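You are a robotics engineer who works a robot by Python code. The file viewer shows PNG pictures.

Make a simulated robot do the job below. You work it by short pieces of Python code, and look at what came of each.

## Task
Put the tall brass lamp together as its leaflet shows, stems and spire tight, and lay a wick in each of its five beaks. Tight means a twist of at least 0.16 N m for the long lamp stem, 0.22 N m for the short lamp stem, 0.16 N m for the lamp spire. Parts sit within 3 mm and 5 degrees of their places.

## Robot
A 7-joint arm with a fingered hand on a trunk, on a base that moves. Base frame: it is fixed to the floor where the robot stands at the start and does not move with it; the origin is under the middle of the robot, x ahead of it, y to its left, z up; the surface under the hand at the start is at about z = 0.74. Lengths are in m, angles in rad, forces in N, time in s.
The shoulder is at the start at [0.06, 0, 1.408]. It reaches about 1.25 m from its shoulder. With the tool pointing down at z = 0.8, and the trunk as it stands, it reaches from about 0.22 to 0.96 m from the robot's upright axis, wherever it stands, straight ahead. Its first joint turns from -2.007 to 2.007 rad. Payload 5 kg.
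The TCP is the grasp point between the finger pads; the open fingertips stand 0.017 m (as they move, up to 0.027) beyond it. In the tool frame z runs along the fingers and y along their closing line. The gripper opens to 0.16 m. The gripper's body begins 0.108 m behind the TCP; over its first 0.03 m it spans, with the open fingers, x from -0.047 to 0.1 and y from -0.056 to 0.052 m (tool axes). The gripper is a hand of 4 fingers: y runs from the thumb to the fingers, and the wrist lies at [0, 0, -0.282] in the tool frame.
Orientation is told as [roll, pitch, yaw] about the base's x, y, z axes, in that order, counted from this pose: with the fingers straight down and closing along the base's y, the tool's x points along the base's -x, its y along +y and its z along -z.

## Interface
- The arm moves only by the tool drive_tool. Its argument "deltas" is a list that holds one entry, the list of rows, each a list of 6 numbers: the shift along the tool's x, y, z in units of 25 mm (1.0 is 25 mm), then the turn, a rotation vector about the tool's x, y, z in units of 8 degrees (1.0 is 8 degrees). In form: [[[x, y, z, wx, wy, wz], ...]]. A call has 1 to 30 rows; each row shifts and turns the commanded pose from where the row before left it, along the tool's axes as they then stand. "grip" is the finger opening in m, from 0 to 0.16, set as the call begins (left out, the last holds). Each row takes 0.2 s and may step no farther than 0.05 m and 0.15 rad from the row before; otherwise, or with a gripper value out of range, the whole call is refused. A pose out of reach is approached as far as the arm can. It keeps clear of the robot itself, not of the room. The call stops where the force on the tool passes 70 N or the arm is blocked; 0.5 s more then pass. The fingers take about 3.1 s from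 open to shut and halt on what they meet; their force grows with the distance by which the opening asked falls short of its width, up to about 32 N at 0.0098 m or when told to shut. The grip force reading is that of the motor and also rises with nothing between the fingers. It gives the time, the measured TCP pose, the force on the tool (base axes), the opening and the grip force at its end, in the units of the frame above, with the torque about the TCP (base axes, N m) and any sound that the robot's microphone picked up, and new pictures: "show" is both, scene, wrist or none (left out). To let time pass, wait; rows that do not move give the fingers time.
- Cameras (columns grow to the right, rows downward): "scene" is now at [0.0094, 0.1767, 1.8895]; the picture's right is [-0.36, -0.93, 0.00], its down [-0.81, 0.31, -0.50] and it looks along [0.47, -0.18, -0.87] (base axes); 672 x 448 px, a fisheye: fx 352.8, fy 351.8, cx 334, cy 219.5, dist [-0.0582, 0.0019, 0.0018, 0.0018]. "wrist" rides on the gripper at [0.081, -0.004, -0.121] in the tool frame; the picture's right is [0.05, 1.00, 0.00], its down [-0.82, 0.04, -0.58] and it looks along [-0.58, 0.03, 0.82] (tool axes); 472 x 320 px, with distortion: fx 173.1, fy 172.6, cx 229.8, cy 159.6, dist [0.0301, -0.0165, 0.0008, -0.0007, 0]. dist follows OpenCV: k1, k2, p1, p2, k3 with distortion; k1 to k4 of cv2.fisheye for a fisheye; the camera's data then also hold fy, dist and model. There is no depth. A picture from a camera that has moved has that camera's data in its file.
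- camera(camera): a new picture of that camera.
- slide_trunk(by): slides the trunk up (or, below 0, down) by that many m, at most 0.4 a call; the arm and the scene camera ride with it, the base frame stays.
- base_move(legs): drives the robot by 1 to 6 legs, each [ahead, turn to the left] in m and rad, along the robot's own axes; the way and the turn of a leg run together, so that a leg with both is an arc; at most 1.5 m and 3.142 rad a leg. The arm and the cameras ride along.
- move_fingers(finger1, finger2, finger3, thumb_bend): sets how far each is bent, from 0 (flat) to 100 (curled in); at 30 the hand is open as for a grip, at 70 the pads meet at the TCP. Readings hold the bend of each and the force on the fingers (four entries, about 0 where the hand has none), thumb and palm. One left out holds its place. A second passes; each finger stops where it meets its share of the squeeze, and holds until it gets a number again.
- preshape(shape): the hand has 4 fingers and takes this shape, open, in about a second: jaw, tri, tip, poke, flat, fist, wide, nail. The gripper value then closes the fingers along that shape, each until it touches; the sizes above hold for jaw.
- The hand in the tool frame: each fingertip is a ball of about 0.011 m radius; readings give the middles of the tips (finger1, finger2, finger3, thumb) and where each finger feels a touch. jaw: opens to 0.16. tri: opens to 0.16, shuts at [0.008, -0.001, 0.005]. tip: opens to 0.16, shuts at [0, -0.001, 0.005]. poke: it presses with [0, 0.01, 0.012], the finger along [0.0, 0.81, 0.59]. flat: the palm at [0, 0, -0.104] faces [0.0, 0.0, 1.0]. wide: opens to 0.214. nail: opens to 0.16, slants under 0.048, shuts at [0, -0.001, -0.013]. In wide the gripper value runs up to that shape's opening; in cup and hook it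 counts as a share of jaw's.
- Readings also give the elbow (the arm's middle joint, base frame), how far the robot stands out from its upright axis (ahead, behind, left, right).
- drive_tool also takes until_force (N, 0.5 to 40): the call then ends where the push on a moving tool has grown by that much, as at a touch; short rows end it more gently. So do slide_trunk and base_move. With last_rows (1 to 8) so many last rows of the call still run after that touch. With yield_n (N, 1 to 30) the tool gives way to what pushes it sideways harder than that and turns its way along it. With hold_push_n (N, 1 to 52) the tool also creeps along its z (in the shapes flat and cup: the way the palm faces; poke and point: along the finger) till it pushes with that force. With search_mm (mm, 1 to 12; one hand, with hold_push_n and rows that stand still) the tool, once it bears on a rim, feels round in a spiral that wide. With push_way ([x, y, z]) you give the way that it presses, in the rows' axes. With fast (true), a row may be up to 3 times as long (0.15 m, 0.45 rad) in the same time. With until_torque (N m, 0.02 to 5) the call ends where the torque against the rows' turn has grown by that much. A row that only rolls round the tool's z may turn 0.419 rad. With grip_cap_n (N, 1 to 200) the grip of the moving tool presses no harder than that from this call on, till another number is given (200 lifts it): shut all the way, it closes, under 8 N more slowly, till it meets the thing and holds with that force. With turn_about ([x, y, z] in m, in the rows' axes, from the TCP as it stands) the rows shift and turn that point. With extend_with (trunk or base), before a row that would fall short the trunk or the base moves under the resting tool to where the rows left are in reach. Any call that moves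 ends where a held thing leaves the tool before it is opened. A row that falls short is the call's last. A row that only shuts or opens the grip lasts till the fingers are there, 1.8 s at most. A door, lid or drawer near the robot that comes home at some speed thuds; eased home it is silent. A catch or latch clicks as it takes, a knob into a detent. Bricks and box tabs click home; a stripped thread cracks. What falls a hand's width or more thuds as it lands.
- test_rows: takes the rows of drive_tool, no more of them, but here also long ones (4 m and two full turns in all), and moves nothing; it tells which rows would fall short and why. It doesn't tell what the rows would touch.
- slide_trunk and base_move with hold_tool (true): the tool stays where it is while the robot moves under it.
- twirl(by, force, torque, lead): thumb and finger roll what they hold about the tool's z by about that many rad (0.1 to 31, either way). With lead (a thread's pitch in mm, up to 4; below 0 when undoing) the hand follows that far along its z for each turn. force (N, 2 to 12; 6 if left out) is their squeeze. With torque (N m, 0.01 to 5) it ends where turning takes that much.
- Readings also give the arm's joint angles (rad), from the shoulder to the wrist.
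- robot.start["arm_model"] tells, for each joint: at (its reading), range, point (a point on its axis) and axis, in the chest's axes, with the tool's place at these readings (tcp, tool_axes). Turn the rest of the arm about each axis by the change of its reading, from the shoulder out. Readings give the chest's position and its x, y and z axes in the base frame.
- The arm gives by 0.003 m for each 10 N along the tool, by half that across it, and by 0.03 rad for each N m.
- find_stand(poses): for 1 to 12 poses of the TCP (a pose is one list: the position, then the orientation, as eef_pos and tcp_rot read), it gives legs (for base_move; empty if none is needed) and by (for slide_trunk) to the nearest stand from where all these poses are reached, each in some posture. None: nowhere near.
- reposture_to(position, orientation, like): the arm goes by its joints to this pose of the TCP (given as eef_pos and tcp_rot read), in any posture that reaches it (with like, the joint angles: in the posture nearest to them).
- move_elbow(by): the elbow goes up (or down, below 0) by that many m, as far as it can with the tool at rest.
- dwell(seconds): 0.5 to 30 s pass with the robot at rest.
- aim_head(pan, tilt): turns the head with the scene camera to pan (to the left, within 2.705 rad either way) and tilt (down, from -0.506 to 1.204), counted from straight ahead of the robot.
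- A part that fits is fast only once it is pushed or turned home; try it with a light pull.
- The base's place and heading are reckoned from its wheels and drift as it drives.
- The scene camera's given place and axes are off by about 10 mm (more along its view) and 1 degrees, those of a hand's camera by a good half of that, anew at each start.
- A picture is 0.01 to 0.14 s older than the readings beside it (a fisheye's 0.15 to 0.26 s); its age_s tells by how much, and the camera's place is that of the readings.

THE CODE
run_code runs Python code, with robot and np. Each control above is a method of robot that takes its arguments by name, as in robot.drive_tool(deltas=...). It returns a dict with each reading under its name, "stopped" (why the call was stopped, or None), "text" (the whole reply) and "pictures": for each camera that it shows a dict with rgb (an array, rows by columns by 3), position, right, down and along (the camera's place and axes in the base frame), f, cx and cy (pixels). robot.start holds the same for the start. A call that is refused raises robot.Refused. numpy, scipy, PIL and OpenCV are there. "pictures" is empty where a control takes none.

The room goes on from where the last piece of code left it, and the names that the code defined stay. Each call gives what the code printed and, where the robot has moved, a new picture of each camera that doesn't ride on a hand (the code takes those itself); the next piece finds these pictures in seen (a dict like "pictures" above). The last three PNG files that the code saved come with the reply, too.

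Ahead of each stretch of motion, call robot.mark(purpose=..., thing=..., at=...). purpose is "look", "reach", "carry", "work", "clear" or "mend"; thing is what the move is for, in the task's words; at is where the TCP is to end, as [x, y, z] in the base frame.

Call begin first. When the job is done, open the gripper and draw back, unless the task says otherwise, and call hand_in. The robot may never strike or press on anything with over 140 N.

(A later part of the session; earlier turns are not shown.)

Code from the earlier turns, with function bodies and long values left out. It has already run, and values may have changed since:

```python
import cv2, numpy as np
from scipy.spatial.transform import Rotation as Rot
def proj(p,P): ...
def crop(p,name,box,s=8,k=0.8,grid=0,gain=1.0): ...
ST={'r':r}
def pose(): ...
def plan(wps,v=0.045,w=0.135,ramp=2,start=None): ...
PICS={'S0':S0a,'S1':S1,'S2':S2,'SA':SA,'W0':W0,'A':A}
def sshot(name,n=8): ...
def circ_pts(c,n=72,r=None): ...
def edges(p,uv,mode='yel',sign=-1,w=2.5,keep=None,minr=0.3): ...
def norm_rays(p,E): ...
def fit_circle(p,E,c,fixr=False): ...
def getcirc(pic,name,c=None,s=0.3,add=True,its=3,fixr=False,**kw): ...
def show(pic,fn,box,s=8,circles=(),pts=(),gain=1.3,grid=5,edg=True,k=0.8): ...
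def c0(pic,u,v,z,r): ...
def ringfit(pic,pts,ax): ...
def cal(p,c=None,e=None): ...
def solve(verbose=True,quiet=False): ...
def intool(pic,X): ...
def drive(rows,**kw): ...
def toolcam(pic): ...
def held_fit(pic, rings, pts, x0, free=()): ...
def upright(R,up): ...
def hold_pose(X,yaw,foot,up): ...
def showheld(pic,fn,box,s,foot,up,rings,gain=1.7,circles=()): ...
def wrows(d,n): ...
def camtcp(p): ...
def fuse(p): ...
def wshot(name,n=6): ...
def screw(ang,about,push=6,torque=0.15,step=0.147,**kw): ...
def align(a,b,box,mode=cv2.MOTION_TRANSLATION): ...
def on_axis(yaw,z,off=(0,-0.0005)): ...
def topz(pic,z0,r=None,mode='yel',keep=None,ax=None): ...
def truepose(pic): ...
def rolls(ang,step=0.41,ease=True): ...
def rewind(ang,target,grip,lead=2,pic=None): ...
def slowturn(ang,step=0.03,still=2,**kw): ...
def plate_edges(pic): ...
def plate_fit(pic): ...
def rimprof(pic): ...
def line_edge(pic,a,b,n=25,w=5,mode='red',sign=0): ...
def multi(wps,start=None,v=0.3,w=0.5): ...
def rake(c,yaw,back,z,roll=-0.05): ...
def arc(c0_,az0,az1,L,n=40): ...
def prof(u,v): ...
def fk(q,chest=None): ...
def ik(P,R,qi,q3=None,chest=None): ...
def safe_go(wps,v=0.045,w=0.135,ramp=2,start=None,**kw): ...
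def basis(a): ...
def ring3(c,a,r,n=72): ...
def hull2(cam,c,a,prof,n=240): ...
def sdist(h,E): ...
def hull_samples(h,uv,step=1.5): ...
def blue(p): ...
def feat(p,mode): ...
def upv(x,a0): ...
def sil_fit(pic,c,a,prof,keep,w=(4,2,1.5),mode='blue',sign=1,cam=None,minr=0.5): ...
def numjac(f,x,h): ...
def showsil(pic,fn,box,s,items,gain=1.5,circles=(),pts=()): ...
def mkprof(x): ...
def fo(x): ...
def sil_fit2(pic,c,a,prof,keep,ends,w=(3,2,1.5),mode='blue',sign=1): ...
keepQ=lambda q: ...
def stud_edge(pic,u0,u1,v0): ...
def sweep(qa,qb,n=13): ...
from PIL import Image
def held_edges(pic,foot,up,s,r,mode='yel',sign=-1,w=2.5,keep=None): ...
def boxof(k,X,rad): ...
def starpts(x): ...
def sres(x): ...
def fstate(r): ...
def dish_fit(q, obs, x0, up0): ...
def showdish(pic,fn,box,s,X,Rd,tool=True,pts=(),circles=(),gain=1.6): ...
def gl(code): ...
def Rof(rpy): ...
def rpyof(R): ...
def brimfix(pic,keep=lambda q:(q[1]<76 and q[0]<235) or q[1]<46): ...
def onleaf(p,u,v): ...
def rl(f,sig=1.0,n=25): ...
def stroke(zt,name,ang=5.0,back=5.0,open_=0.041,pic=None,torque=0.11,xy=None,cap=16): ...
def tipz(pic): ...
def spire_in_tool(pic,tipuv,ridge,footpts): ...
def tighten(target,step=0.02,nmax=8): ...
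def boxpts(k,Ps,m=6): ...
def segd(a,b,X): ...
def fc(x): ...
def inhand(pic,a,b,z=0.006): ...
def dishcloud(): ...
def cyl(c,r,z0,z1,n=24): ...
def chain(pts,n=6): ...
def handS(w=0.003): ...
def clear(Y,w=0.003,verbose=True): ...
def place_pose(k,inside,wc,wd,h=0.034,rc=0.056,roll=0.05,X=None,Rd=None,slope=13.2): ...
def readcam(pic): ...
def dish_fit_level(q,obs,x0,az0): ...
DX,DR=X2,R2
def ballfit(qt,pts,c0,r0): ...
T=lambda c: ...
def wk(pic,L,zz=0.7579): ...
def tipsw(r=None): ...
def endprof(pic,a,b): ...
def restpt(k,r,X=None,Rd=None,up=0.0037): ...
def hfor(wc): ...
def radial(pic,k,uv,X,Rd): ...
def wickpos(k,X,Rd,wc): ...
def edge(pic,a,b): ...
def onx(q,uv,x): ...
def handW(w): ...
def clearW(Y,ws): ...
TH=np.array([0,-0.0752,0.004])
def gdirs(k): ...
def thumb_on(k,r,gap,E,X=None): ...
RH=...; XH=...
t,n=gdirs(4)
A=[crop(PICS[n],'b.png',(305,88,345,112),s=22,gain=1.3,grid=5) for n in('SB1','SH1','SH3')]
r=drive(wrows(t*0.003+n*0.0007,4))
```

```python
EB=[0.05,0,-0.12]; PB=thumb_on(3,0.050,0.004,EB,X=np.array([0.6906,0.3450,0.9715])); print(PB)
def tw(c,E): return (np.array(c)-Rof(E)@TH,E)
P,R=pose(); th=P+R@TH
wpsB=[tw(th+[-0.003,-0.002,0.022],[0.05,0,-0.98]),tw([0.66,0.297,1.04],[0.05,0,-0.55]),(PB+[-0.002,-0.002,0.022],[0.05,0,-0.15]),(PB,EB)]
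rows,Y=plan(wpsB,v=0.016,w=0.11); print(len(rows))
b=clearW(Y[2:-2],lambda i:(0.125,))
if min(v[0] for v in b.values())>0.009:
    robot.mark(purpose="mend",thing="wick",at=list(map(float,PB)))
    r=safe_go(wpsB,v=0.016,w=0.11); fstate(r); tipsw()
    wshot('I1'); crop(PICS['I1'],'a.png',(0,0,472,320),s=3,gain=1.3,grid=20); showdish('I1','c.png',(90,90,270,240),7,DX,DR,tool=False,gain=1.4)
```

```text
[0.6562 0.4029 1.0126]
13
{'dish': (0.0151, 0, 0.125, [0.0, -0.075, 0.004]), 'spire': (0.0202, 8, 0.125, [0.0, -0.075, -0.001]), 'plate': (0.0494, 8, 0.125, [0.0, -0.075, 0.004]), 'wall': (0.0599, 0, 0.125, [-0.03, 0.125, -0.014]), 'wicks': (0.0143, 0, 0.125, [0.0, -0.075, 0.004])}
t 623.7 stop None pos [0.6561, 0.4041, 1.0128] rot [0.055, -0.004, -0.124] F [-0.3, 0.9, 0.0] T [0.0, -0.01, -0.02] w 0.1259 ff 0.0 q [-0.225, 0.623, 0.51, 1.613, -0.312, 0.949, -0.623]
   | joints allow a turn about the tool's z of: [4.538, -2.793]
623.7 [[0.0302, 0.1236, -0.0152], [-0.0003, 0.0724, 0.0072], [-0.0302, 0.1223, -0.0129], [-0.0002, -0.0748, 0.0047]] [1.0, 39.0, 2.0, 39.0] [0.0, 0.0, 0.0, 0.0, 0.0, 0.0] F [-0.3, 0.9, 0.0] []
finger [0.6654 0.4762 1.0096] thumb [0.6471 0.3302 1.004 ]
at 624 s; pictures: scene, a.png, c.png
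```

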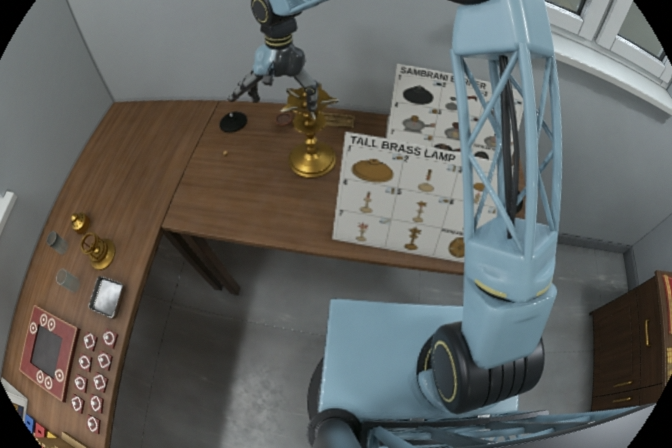

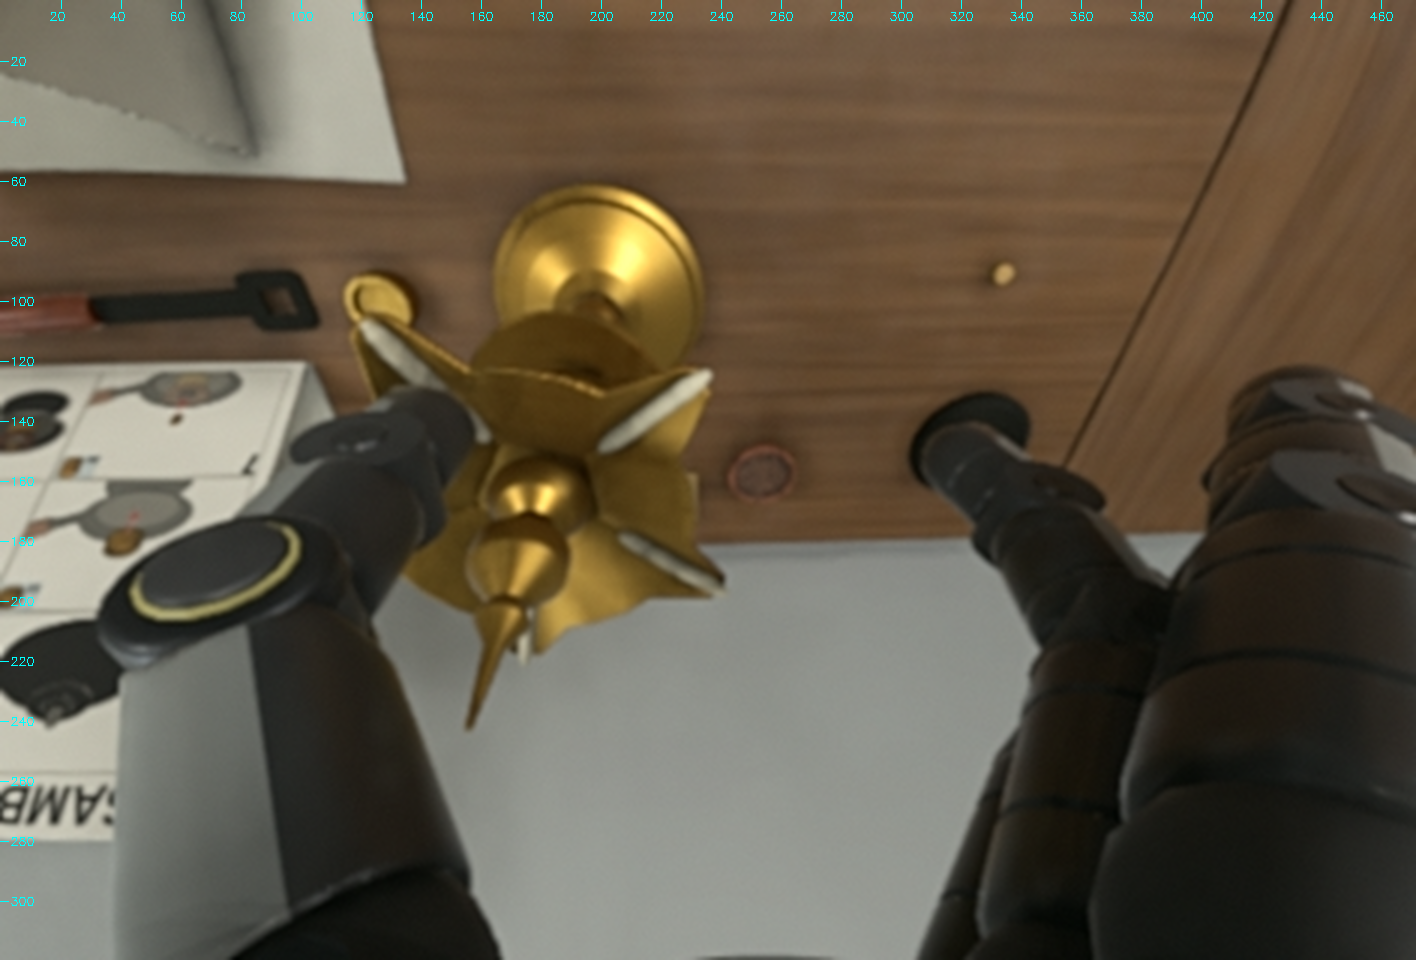

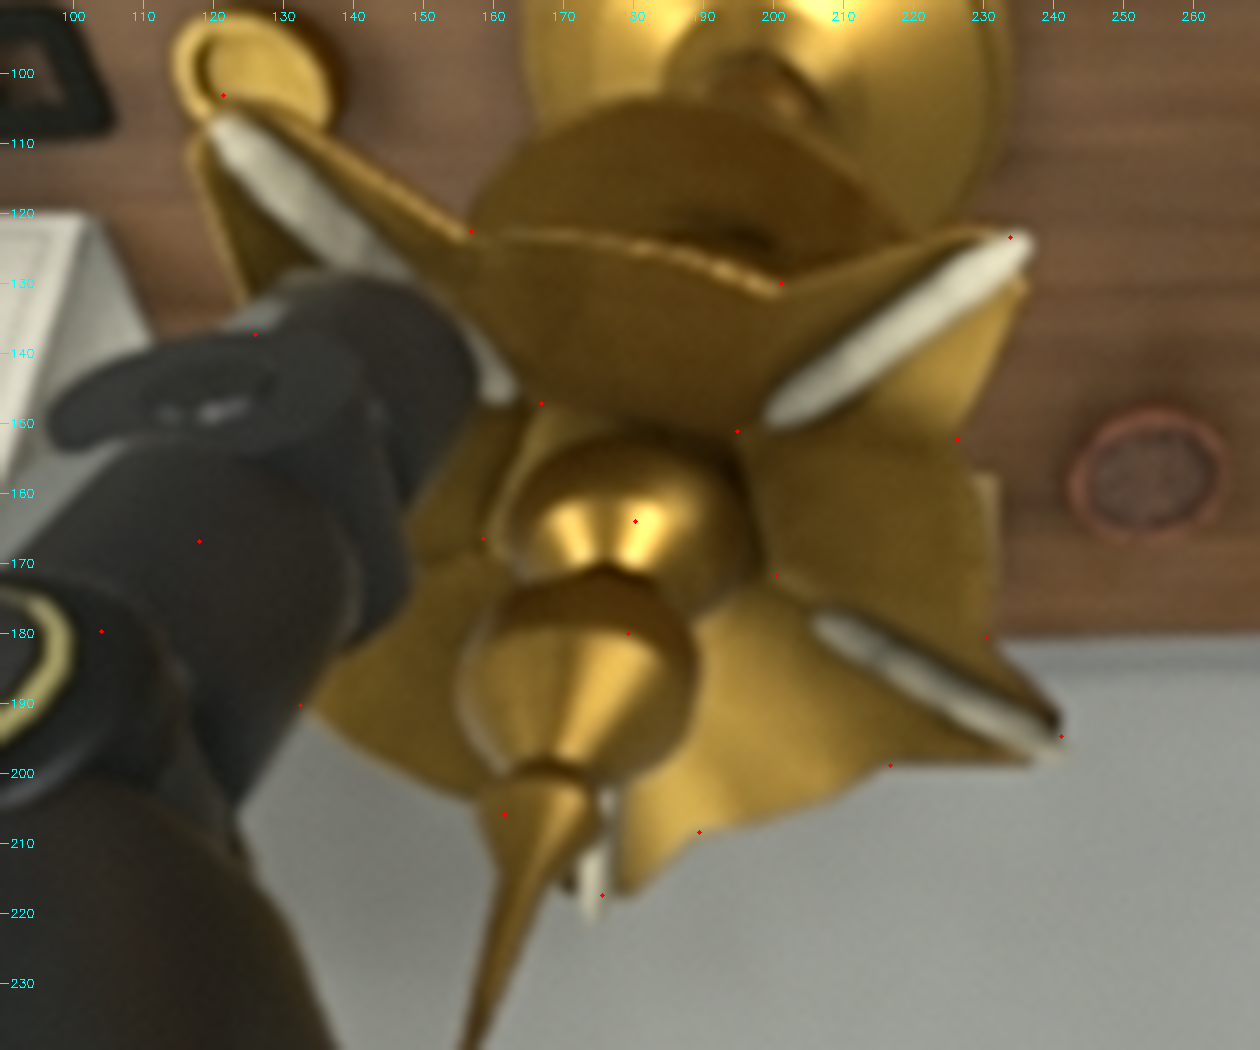

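```python
XI,RI=dish_fit_level(readcam('I1'),{'f':[(200,172)],'n':[(156.5,123.3),(201,131),(225.7,152.7),(230.2,181),(216.3,199),(189,208.7),(132.3,190.7)]},DX,np.radians(-15.2))
radial('I1',3,[(162.7,146.7),(120,106.3)],XI,RI); radial('I1',2,[(199,150),(236.8,123.2)],XI,RI); radial('I1',1,[(205.8,177.7),(241.3,198)],XI,RI)
v=wickpos(3,XI,RI,np.array(ST['r']['fingertips'][3]))
Rk=DR@Rot.from_euler('z',3*72,degrees=True).as_matrix(); t,n=gdirs(3)
rows=wrows(Rk@np.array([0,-v[1],-0.003]),1)+wrows([0,0,-0.005],6)
r=drive(rows,until_force=1.2); fstate(r); wickpos(3,XI,RI,np.array(r['fingertips'][3]))
if r['finger forces'][4]>0.3:
    r=drive(wrows(t*0.006+n*0.0002,5)); fstate(r); wickpos(3,XI,RI,np.array(r['fingertips'][3]))
wshot('I2'); showdish('I2','c.png',(100,90,260,220),8,XI,RI,tool=False,gain=1.4)
print(proj(readcam('I2'),[restpt(3,r,XI,RI) for r in(0.029,0.032,0.035,0.077,0.080,0.083)]).round(1))
```

```text
level fit [0.6912 0.3446 0.971 ] -15.2 rms 0.14
beak 3 r 0.0282 off px 0.0
beak 3 r 0.0762 off px 0.1
beak 2 r 0.0316 off px 0.2
beak 2 r 0.0807 off px 0.3
beak 1 r 0.0314 off px 0.1
beak 1 r 0.0776 off px 0.4
wick r,side,h [ 0.0463 -0.0022  0.033 ]
t 625.2 stop stopped in row 5: the force on the tool changed by as much as was asked; the commanded pose now lies on the row's line, as far along as the tool got pos [0.6566, 0.402, 1.0084] rot [0.055, -0.004, -0.124] F [0.3, -0.2, -0.5] T [-0.03, 0.01, 0.0] w 0.1251 ff 0.0 q [-0.225, 0.628, 0.506, 1.616, -0.316, 0.941, -0.623]
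   | joints allow a turn about the tool's z of: [4.538, -2.793]
   | stopped in row 5: the force on the tool changed by as much as was asked; the commanded pose now lies on the row's line, as far along as the tool got
625.2 [[0.0302, 0.1236, -0.0152], [-0.0003, 0.0724, 0.0072], [-0.0302, 0.1223, -0.0129], [-0.0005, -0.0749, 0.0042]] [1.0, 39.0, 2.0, 39.0] [0.0, 0.1, 0.1, 0.0, 0.2, 0.0] F [0.3, -0.2, -0.5] []
wick r,side,h [0.0464 0.0002 0.029 ]
[[162.4 148.3]
 [160.2 146.2]
 [157.9 144.1]
 [117.7 106.7]
 [114.1 103.3]
 [110.3  99.8]]
at 625 s; pictures: scene, c.png
```

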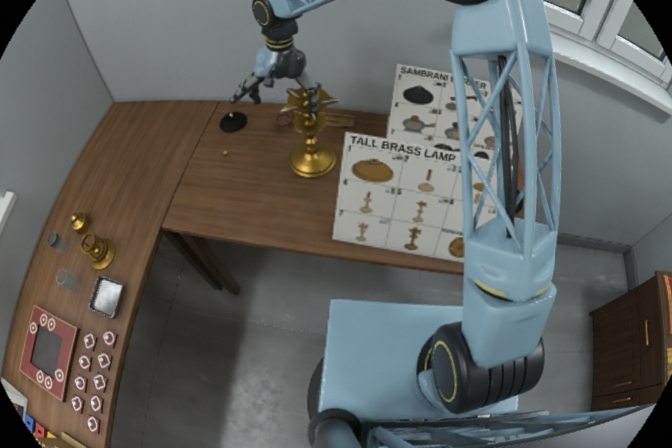

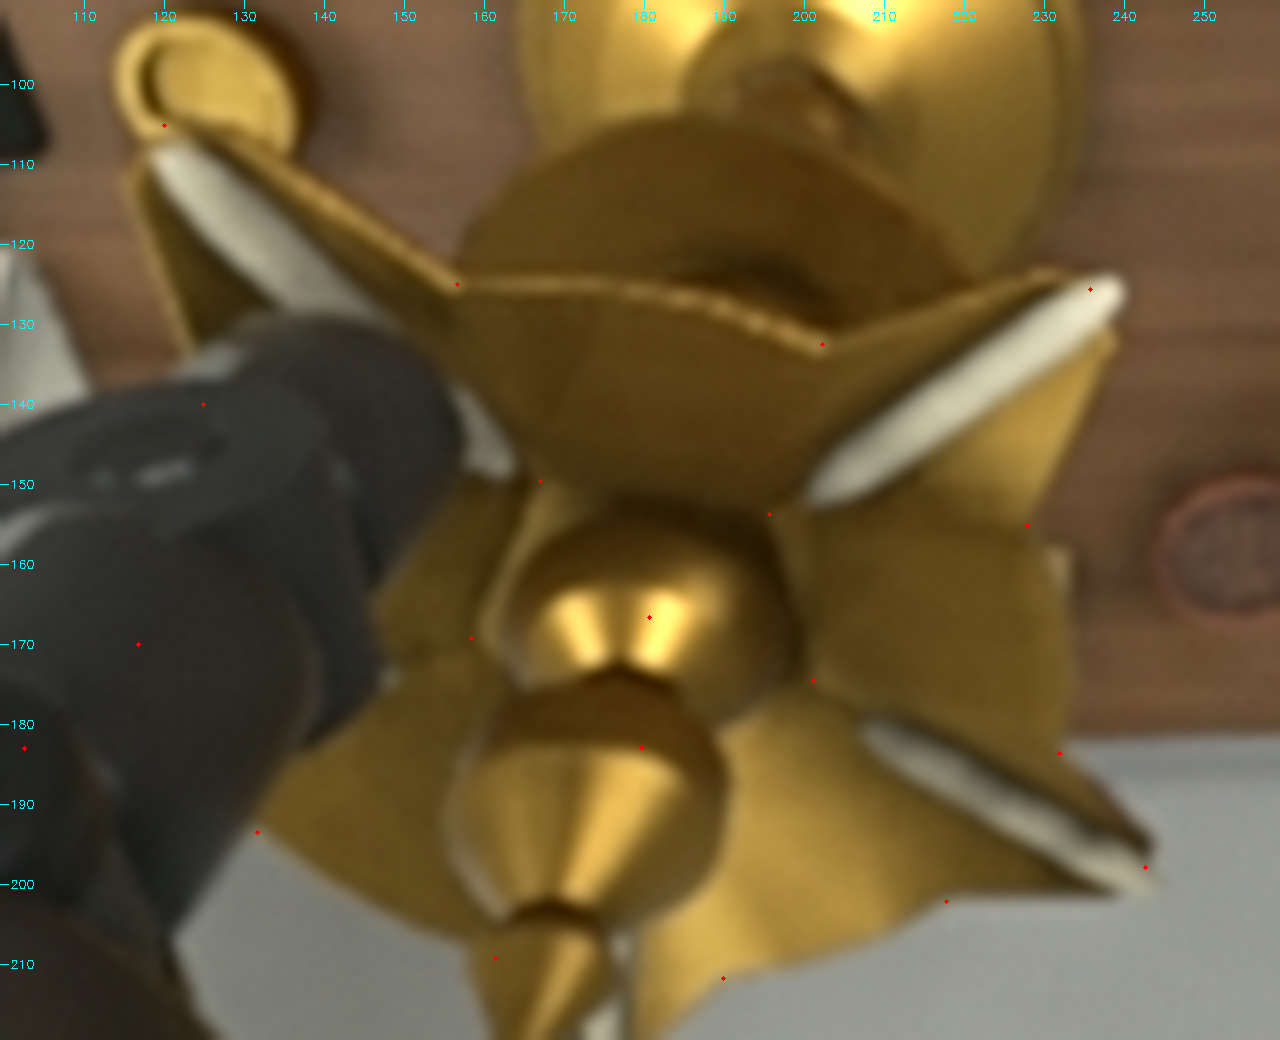

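```python
r=drive(wrows(-n*0.0008,1)+wrows(t*0.006,5)); fstate(r); wickpos(3,XI,RI,np.array(r['fingertips'][3]))
wshot('I3'); showdish('I3','c.png',(100,90,260,220),8,XI,RI,tool=False,gain=1.4)
print(proj(readcam('I3'),[restpt(3,r,XI,RI) for r in(0.029,0.032,0.035,0.077,0.080,0.083)]).round(1))
```

```text
t 626.9 stop None pos [0.652, 0.3995, 1.0094] rot [0.05, -0.008, -0.119] F [-0.2, 1.0, 2.3] T [-0.07, -0.02, 0.0] w 0.1263 ff 0.1 q [-0.223, 0.616, 0.506, 1.634, -0.316, 0.935, -0.621]
   | touch: [-, -, -, [-0.0046, -0.0816, 0.0167]]
   | joints allow a turn about the tool's z of: [4.538, -2.967]
626.9 [[0.0302, 0.1236, -0.0152], [-0.0003, 0.0724, 0.0072], [-0.0302, 0.1223, -0.0129], [-0.0005, -0.0754, 0.0052]] [1.0, 39.0, 2.0, 39.0] [0.0, 0.0, 0.0, 0.1, 1.5, 0.0] F [-0.2, 1.0, 2.3] ['touch: [-, -, -, [-0.0046, -0.0816, 0.0167]]']
wick r,side,h [0.0514 0.0015 0.0294]
[[167.4 151.6]
 [165.3 149.6]
 [163.2 147.6]
 [125.7 112.3]
 [122.4 109.1]
 [118.9 105.8]]
at 628 s; pictures: scene, c.png
```

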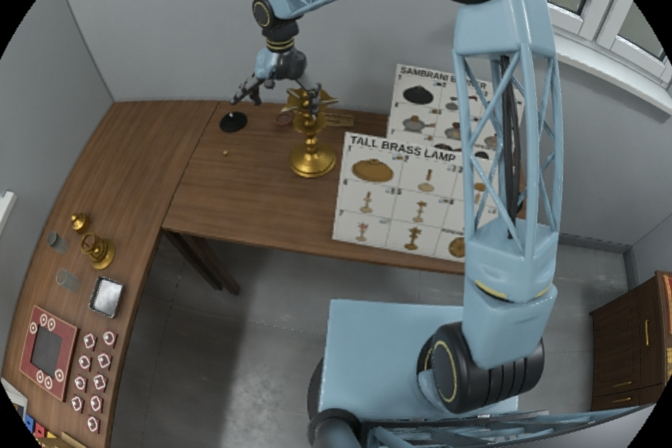

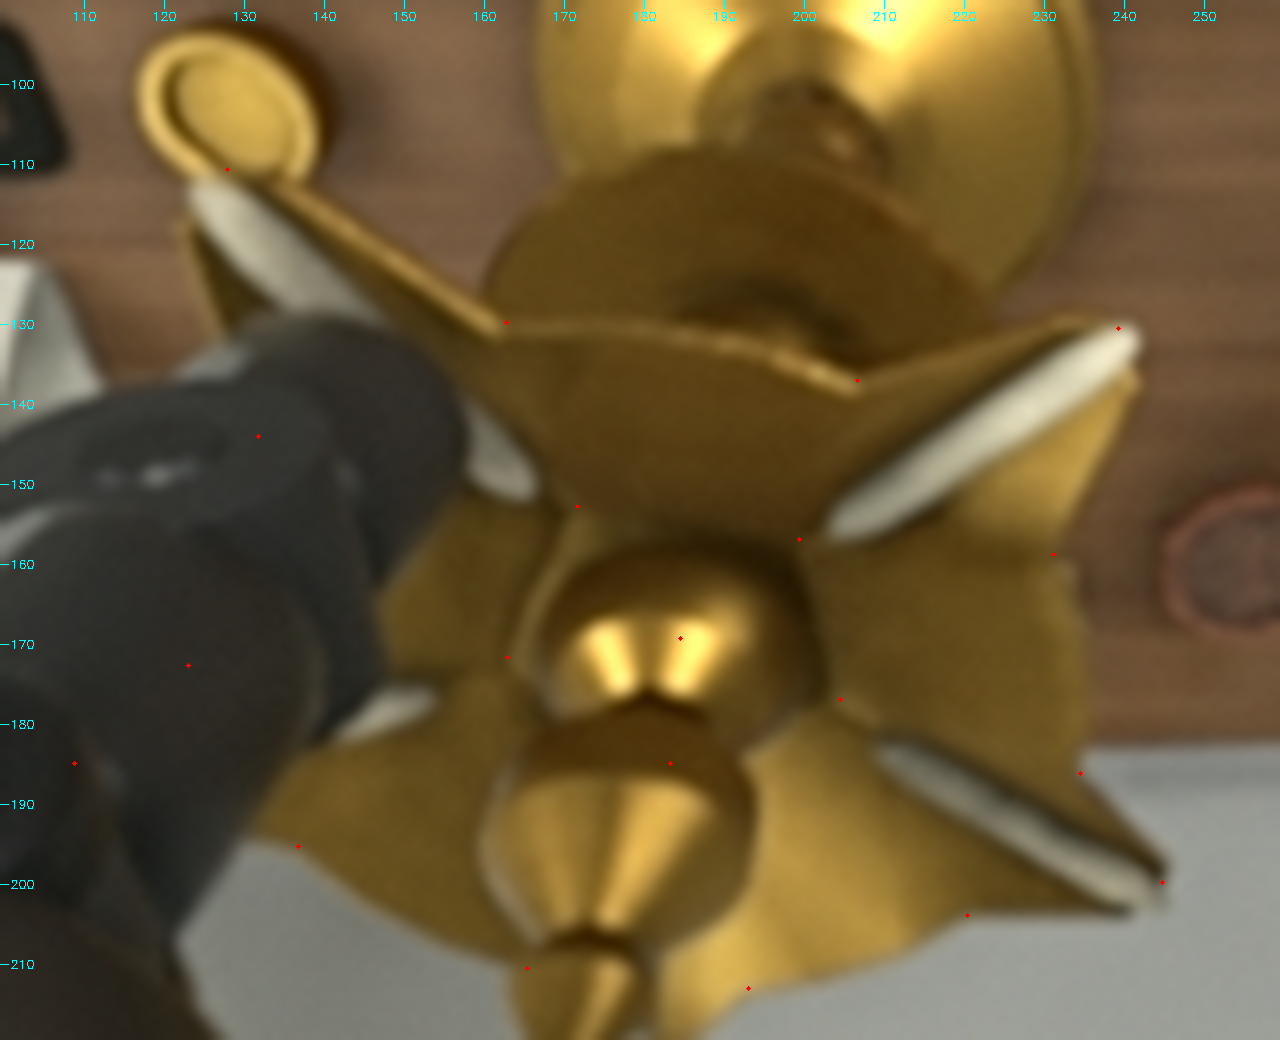

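```python
side=Rk[:,1]
r=drive(wrows(-side*0.0024-n*0.0002,1)+wrows(t*0.005-n*0.0002,5)); fstate(r); wickpos(3,XI,RI,np.array(r['fingertips'][3]))
wshot('I4'); showdish('I4','c.png',(100,90,260,220),8,XI,RI,tool=False,gain=1.4)
print(proj(readcam('I4'),[restpt(3,r,XI,RI) for r in(0.029,0.032,0.035,0.077,0.080,0.083)]).round(1))
```

```text
t 629.5 stop None pos [0.6448, 0.3993, 1.0086] rot [0.049, -0.01, -0.117] F [1.8, -0.9, 1.5] T [-0.11, -0.04, 0.17] w 0.1264 ff 0.1 q [-0.225, 0.609, 0.508, 1.644, -0.316, 0.932, -0.62]
   | touch: [-, -, -, [0.0045, -0.0799, 0.0165]]
   | joints allow a turn about the tool's z of: [4.538, -2.967]
629.5 [[0.0302, 0.1236, -0.0152], [-0.0003, 0.0724, 0.0072], [-0.0302, 0.1223, -0.0129], [0.0005, -0.0743, 0.0043]] [1.0, 39.0, 2.0, 39.0] [0.0, 0.0, 0.1, 0.1, 2.6, 0.0] F [1.8, -0.9, 1.5] ['touch: [-, -, -, [0.0045, -0.0799, 0.0165]]']
wick r,side,h [ 0.0585 -0.0022  0.0296]
[[168.  156.3]
 [166.  154.4]
 [163.9 152.5]
 [127.6 119. ]
 [124.3 116. ]
 [121.  112.9]]
at 630 s; pictures: scene, c.png
```

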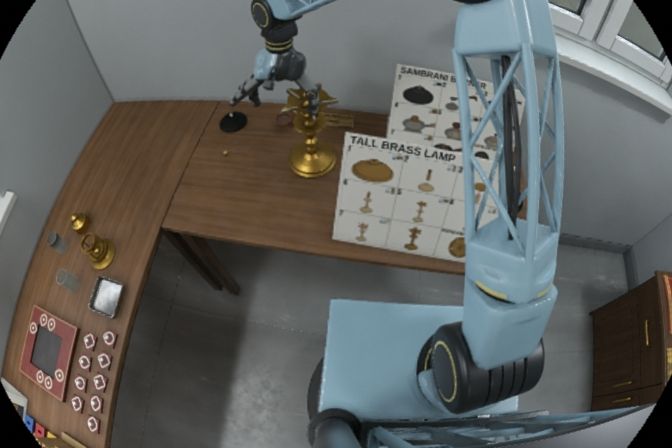

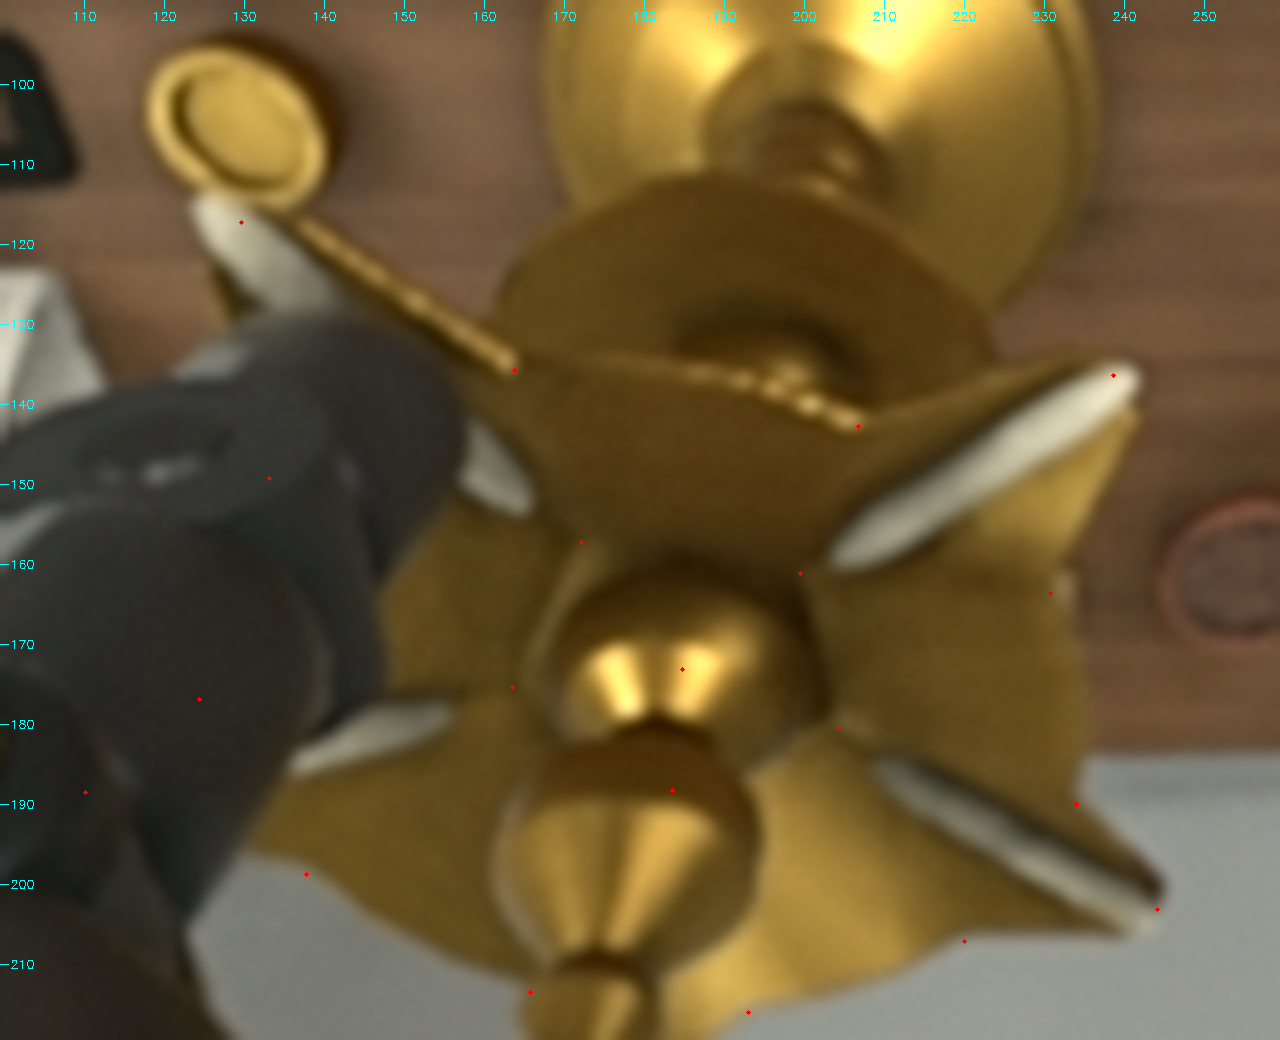

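```python
P,R=pose(); E=rpyof(R)
robot.mark(purpose="clear",thing="lamp",at=[0.63,0.355,1.085])
wps=[(P+n*0.008,E),(P+[-0.002,-0.004,0.035],E),([0.635,0.36,1.075],[0.03,0,-0.05])]
rows,Y=plan(wps,v=0.014,w=0.1); print(len(rows)); b=clearW(Y[3:],lambda i:(0.125,))
r=safe_go(wps,v=0.014,w=0.1); fstate(r)
wshot('J1',10); crop(PICS['J1'],'a.png',(0,0,472,320),s=3,gain=1.3,grid=20); showdish('J1','c.png',(150,70,290,200),9,DX,DR,tool=False,gain=1.4)
```

```text
8
{'dish': (0.0249, 0, 0.125, [0.0, -0.075, 0.004]), 'spire': (0.0307, 0, 0.125, [0.0, -0.075, 0.004]), 'plate': (0.0598, 0, 0.125, [0.0, -0.075, 0.004]), 'wicks': (0.0245, 0, 0.125, [0.0, -0.075, 0.004])}
t 631.7 stop None pos [0.6368, 0.3607, 1.0759] rot [0.031, 0.004, -0.046] F [0.5, 0.9, -1.5] T [-0.02, 0.03, 0.02] w 0.1264 ff 0.1 q [-0.143, 0.508, 0.553, 1.656, -0.267, 1.042, -0.752]
   | joints allow a turn about the tool's z of: [4.712, -2.793]
631.7 [[0.0302, 0.1236, -0.0152], [-0.0003, 0.0724, 0.0072], [-0.0302, 0.1223, -0.0129], [0.0005, -0.0743, 0.0043]] [1.0, 39.0, 2.0, 39.0] [0.0, 0.0, 0.1, 0.0, 0.0, 0.0] F [0.5, 0.9, -1.5] []
at 632 s; pictures: scene, a.png, c.png
```

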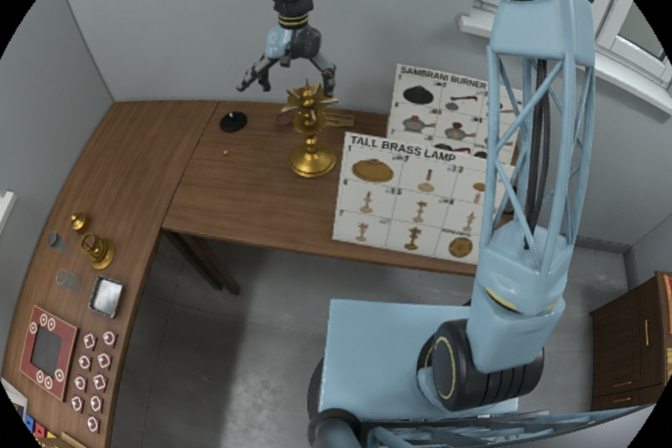

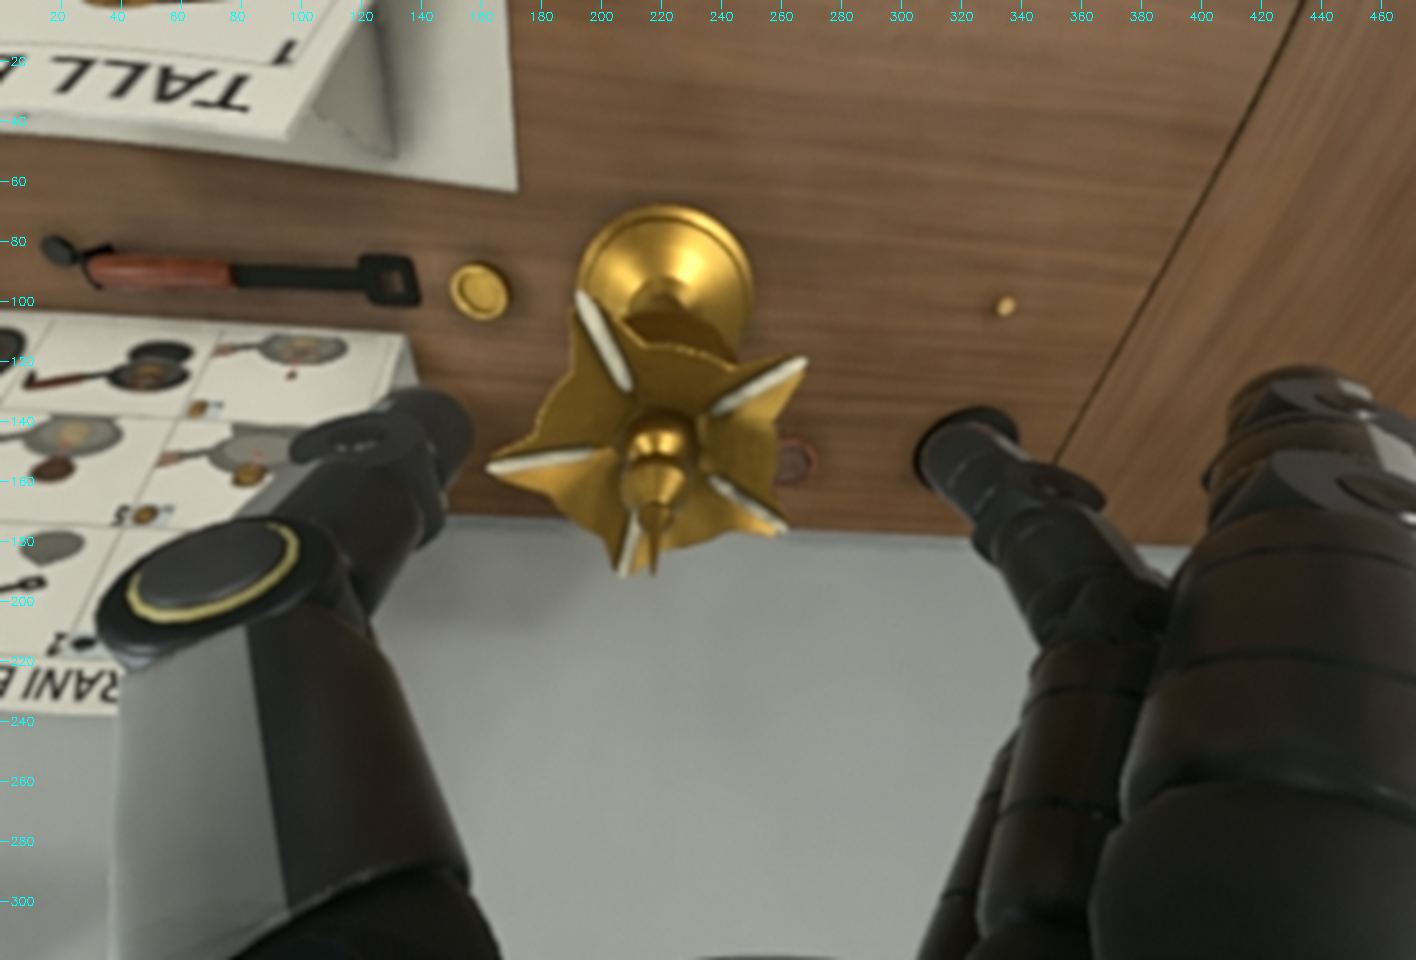

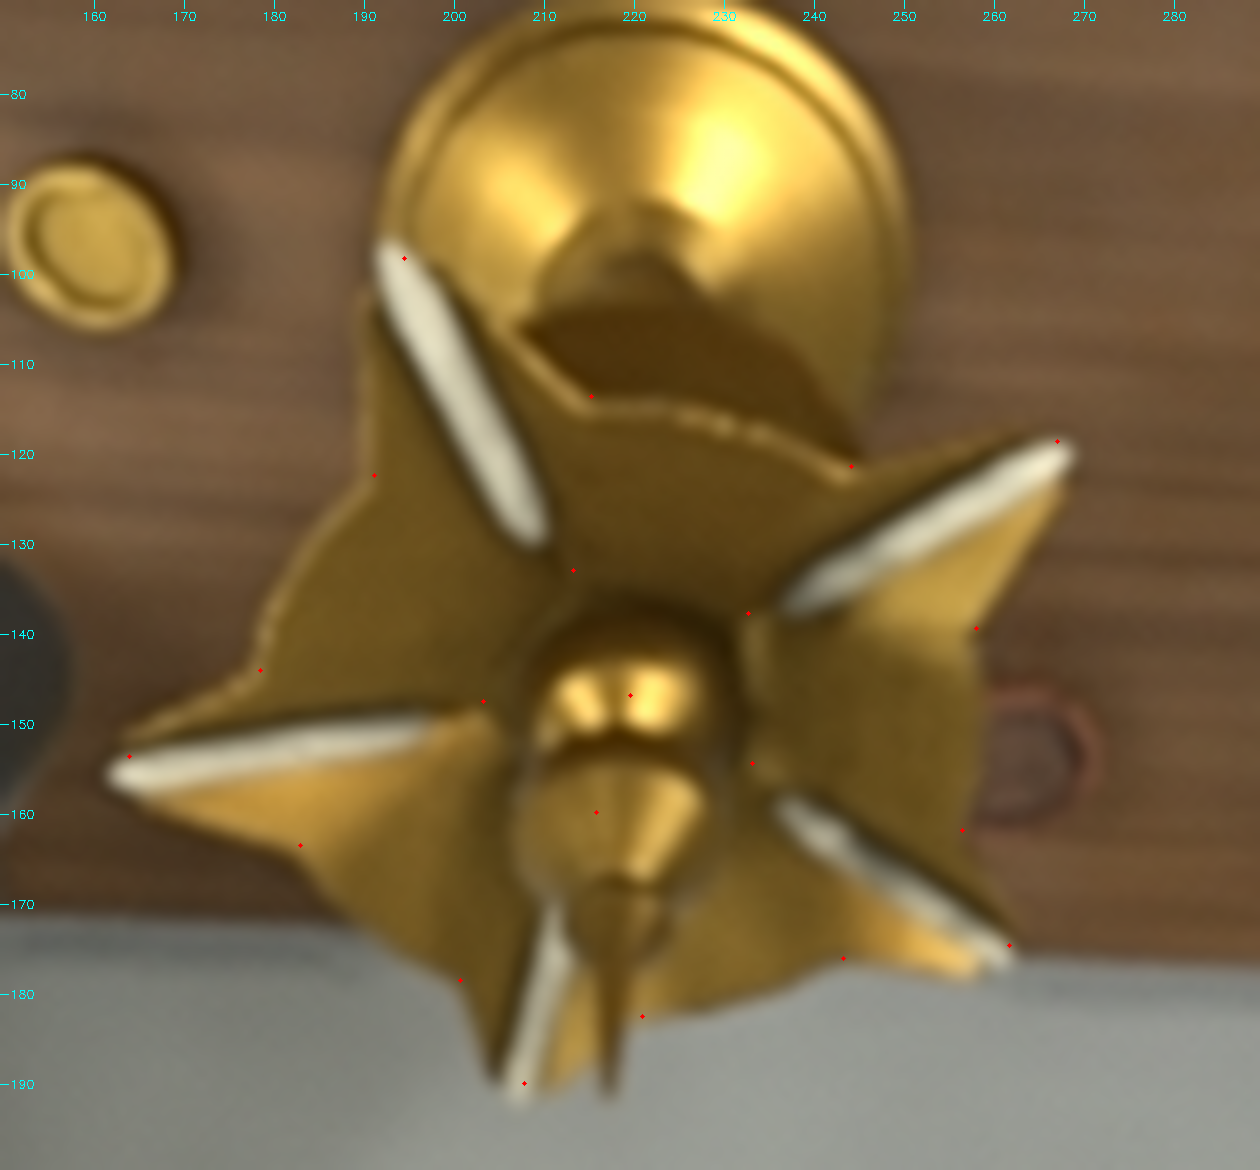

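```python
robot.mark(purpose="clear",thing="lamp",at=[0.54,0.35,1.17])
r=safe_go([([0.54,0.35,1.17],[0,0,0])],v=0.025,grip=0.16); fstate(r)
wshot('J2'); crop(PICS['J2'],'a.png',(150,70,320,220),s=7,gain=1.3,grid=10)
sshot('SJ2'); crop(PICS['SJ2'],'b.png',(250,60,380,190),s=8,gain=1.2,grid=10)
XJ,RJ=dish_fit_level(readcam('J1'),{'n':[(214.7,114.2),(244,122),(257.7,139.8),(256.3,162),(243,176.5),(220.8,182.8),(200.5,178.8),(182.5,164.5),(178,144.7),(190.5,123)]},DX,np.radians(-15.2))
for k,uv in((3,[(209.3,130.3),(192.3,96.3)]),(2,[(236.3,137.5),(268.8,119.3)]),(1,[(236.3,158.7),(261.8,176.7)]),(0,[(206.8,192.3)]),(4,[(197.7,150.2),(161.5,155.7)])): radial('J1',k,uv,XJ,RJ)
```

```text
t 633.9 stop None pos [0.5394, 0.3511, 1.1707] rot [0.0, 0.004, -0.009] F [-0.1, 0.0, 0.0] T [0.01, -0.01, 0.02] w 0.1604 ff 0.0 q [-0.119, 0.274, 0.616, 1.765, -0.169, 1.159, -0.775]
   | joints allow a turn about the tool's z of: [4.014, -2.967]
633.9 [[0.0302, 0.1236, -0.0152], [-0.0004, 0.091, 0.0064], [-0.0302, 0.1223, -0.0129], [0.0001, -0.0922, 0.004]] [1.0, 30.0, 2.0, 30.0] [0.1, 0.1, 0.0, 0.0, 0.0, 0.0] F [-0.1, 0.0, 0.0] []
level fit [0.6909 0.3447 0.9719] -15.0 rms 0.15
beak 3 r 0.0323 off px 0.9
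beak 3 r 0.0809 off px 0.8
beak 2 r 0.0303 off px 0.2
beak 2 r 0.079 off px 0.1
beak 1 r 0.03 off px 0.2
beak 1 r 0.0769 off px 0.3
beak 0 r 0.0778 off px 0.6
beak 4 r 0.0307 off px 0.1
beak 4 r 0.0786 off px 0.2
at 634 s; pictures: scene, a.png, b.png
```

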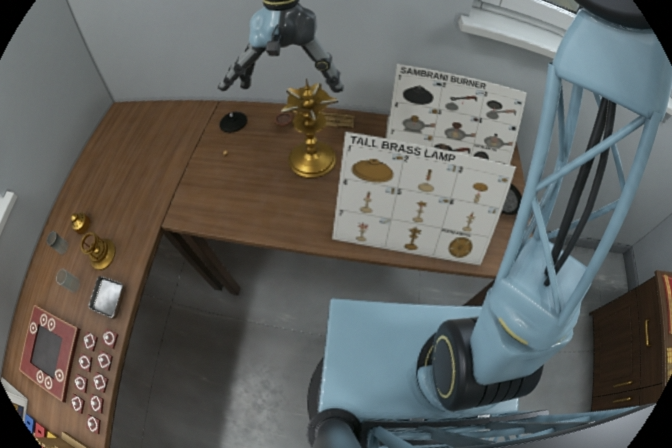

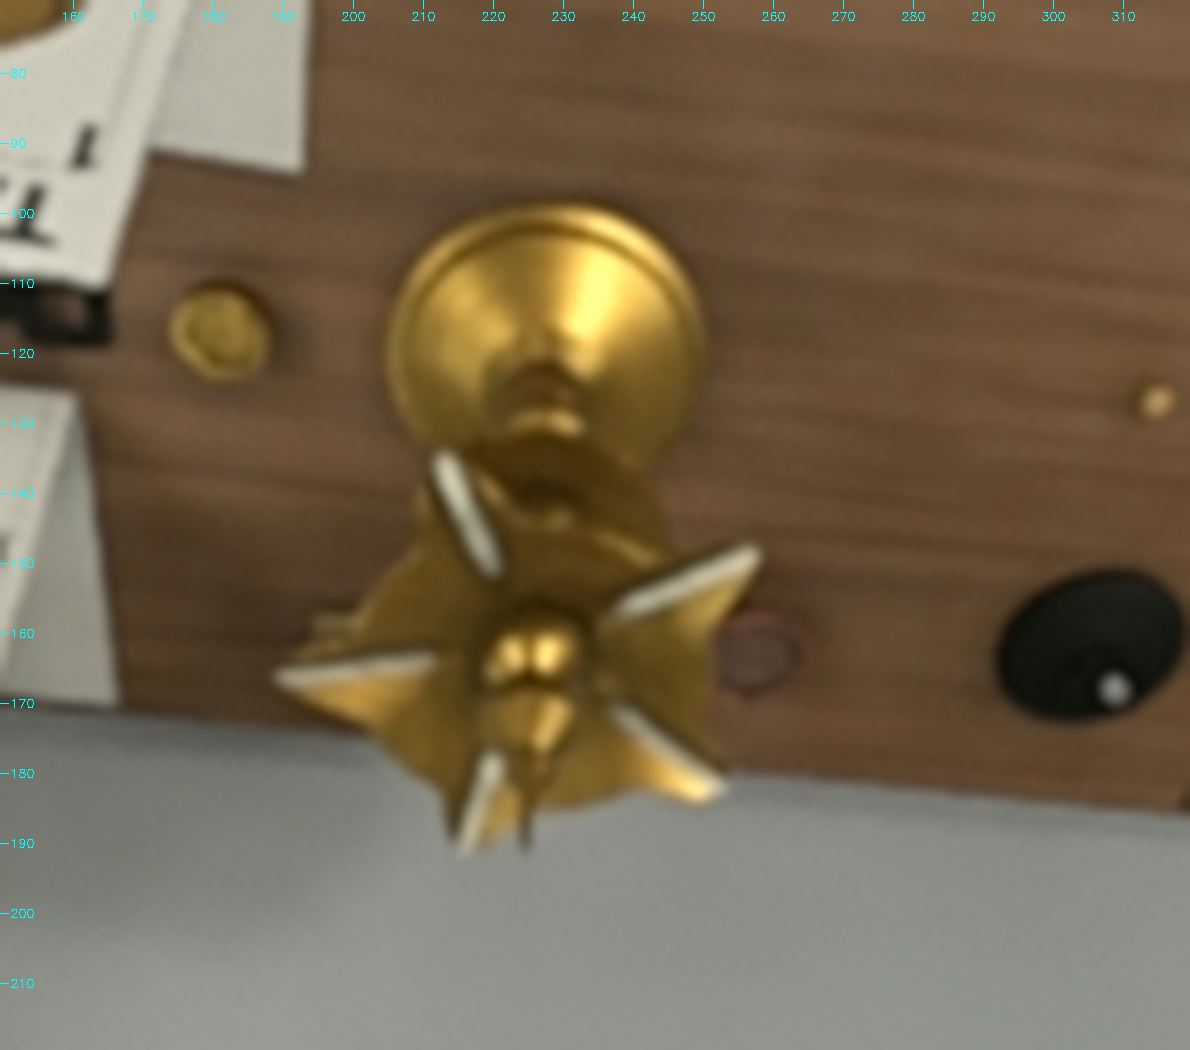

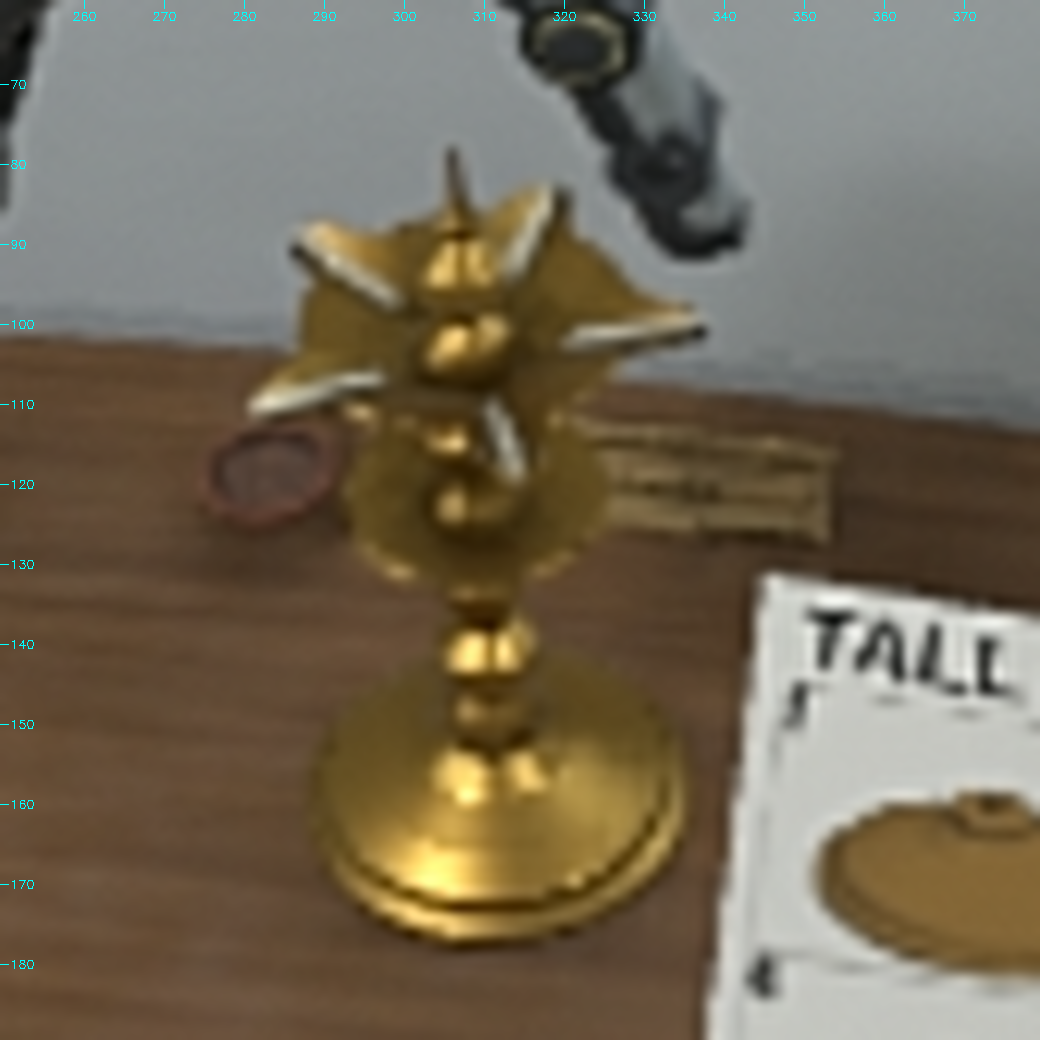

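Request:
hand_in()

```text
Handed in.
```

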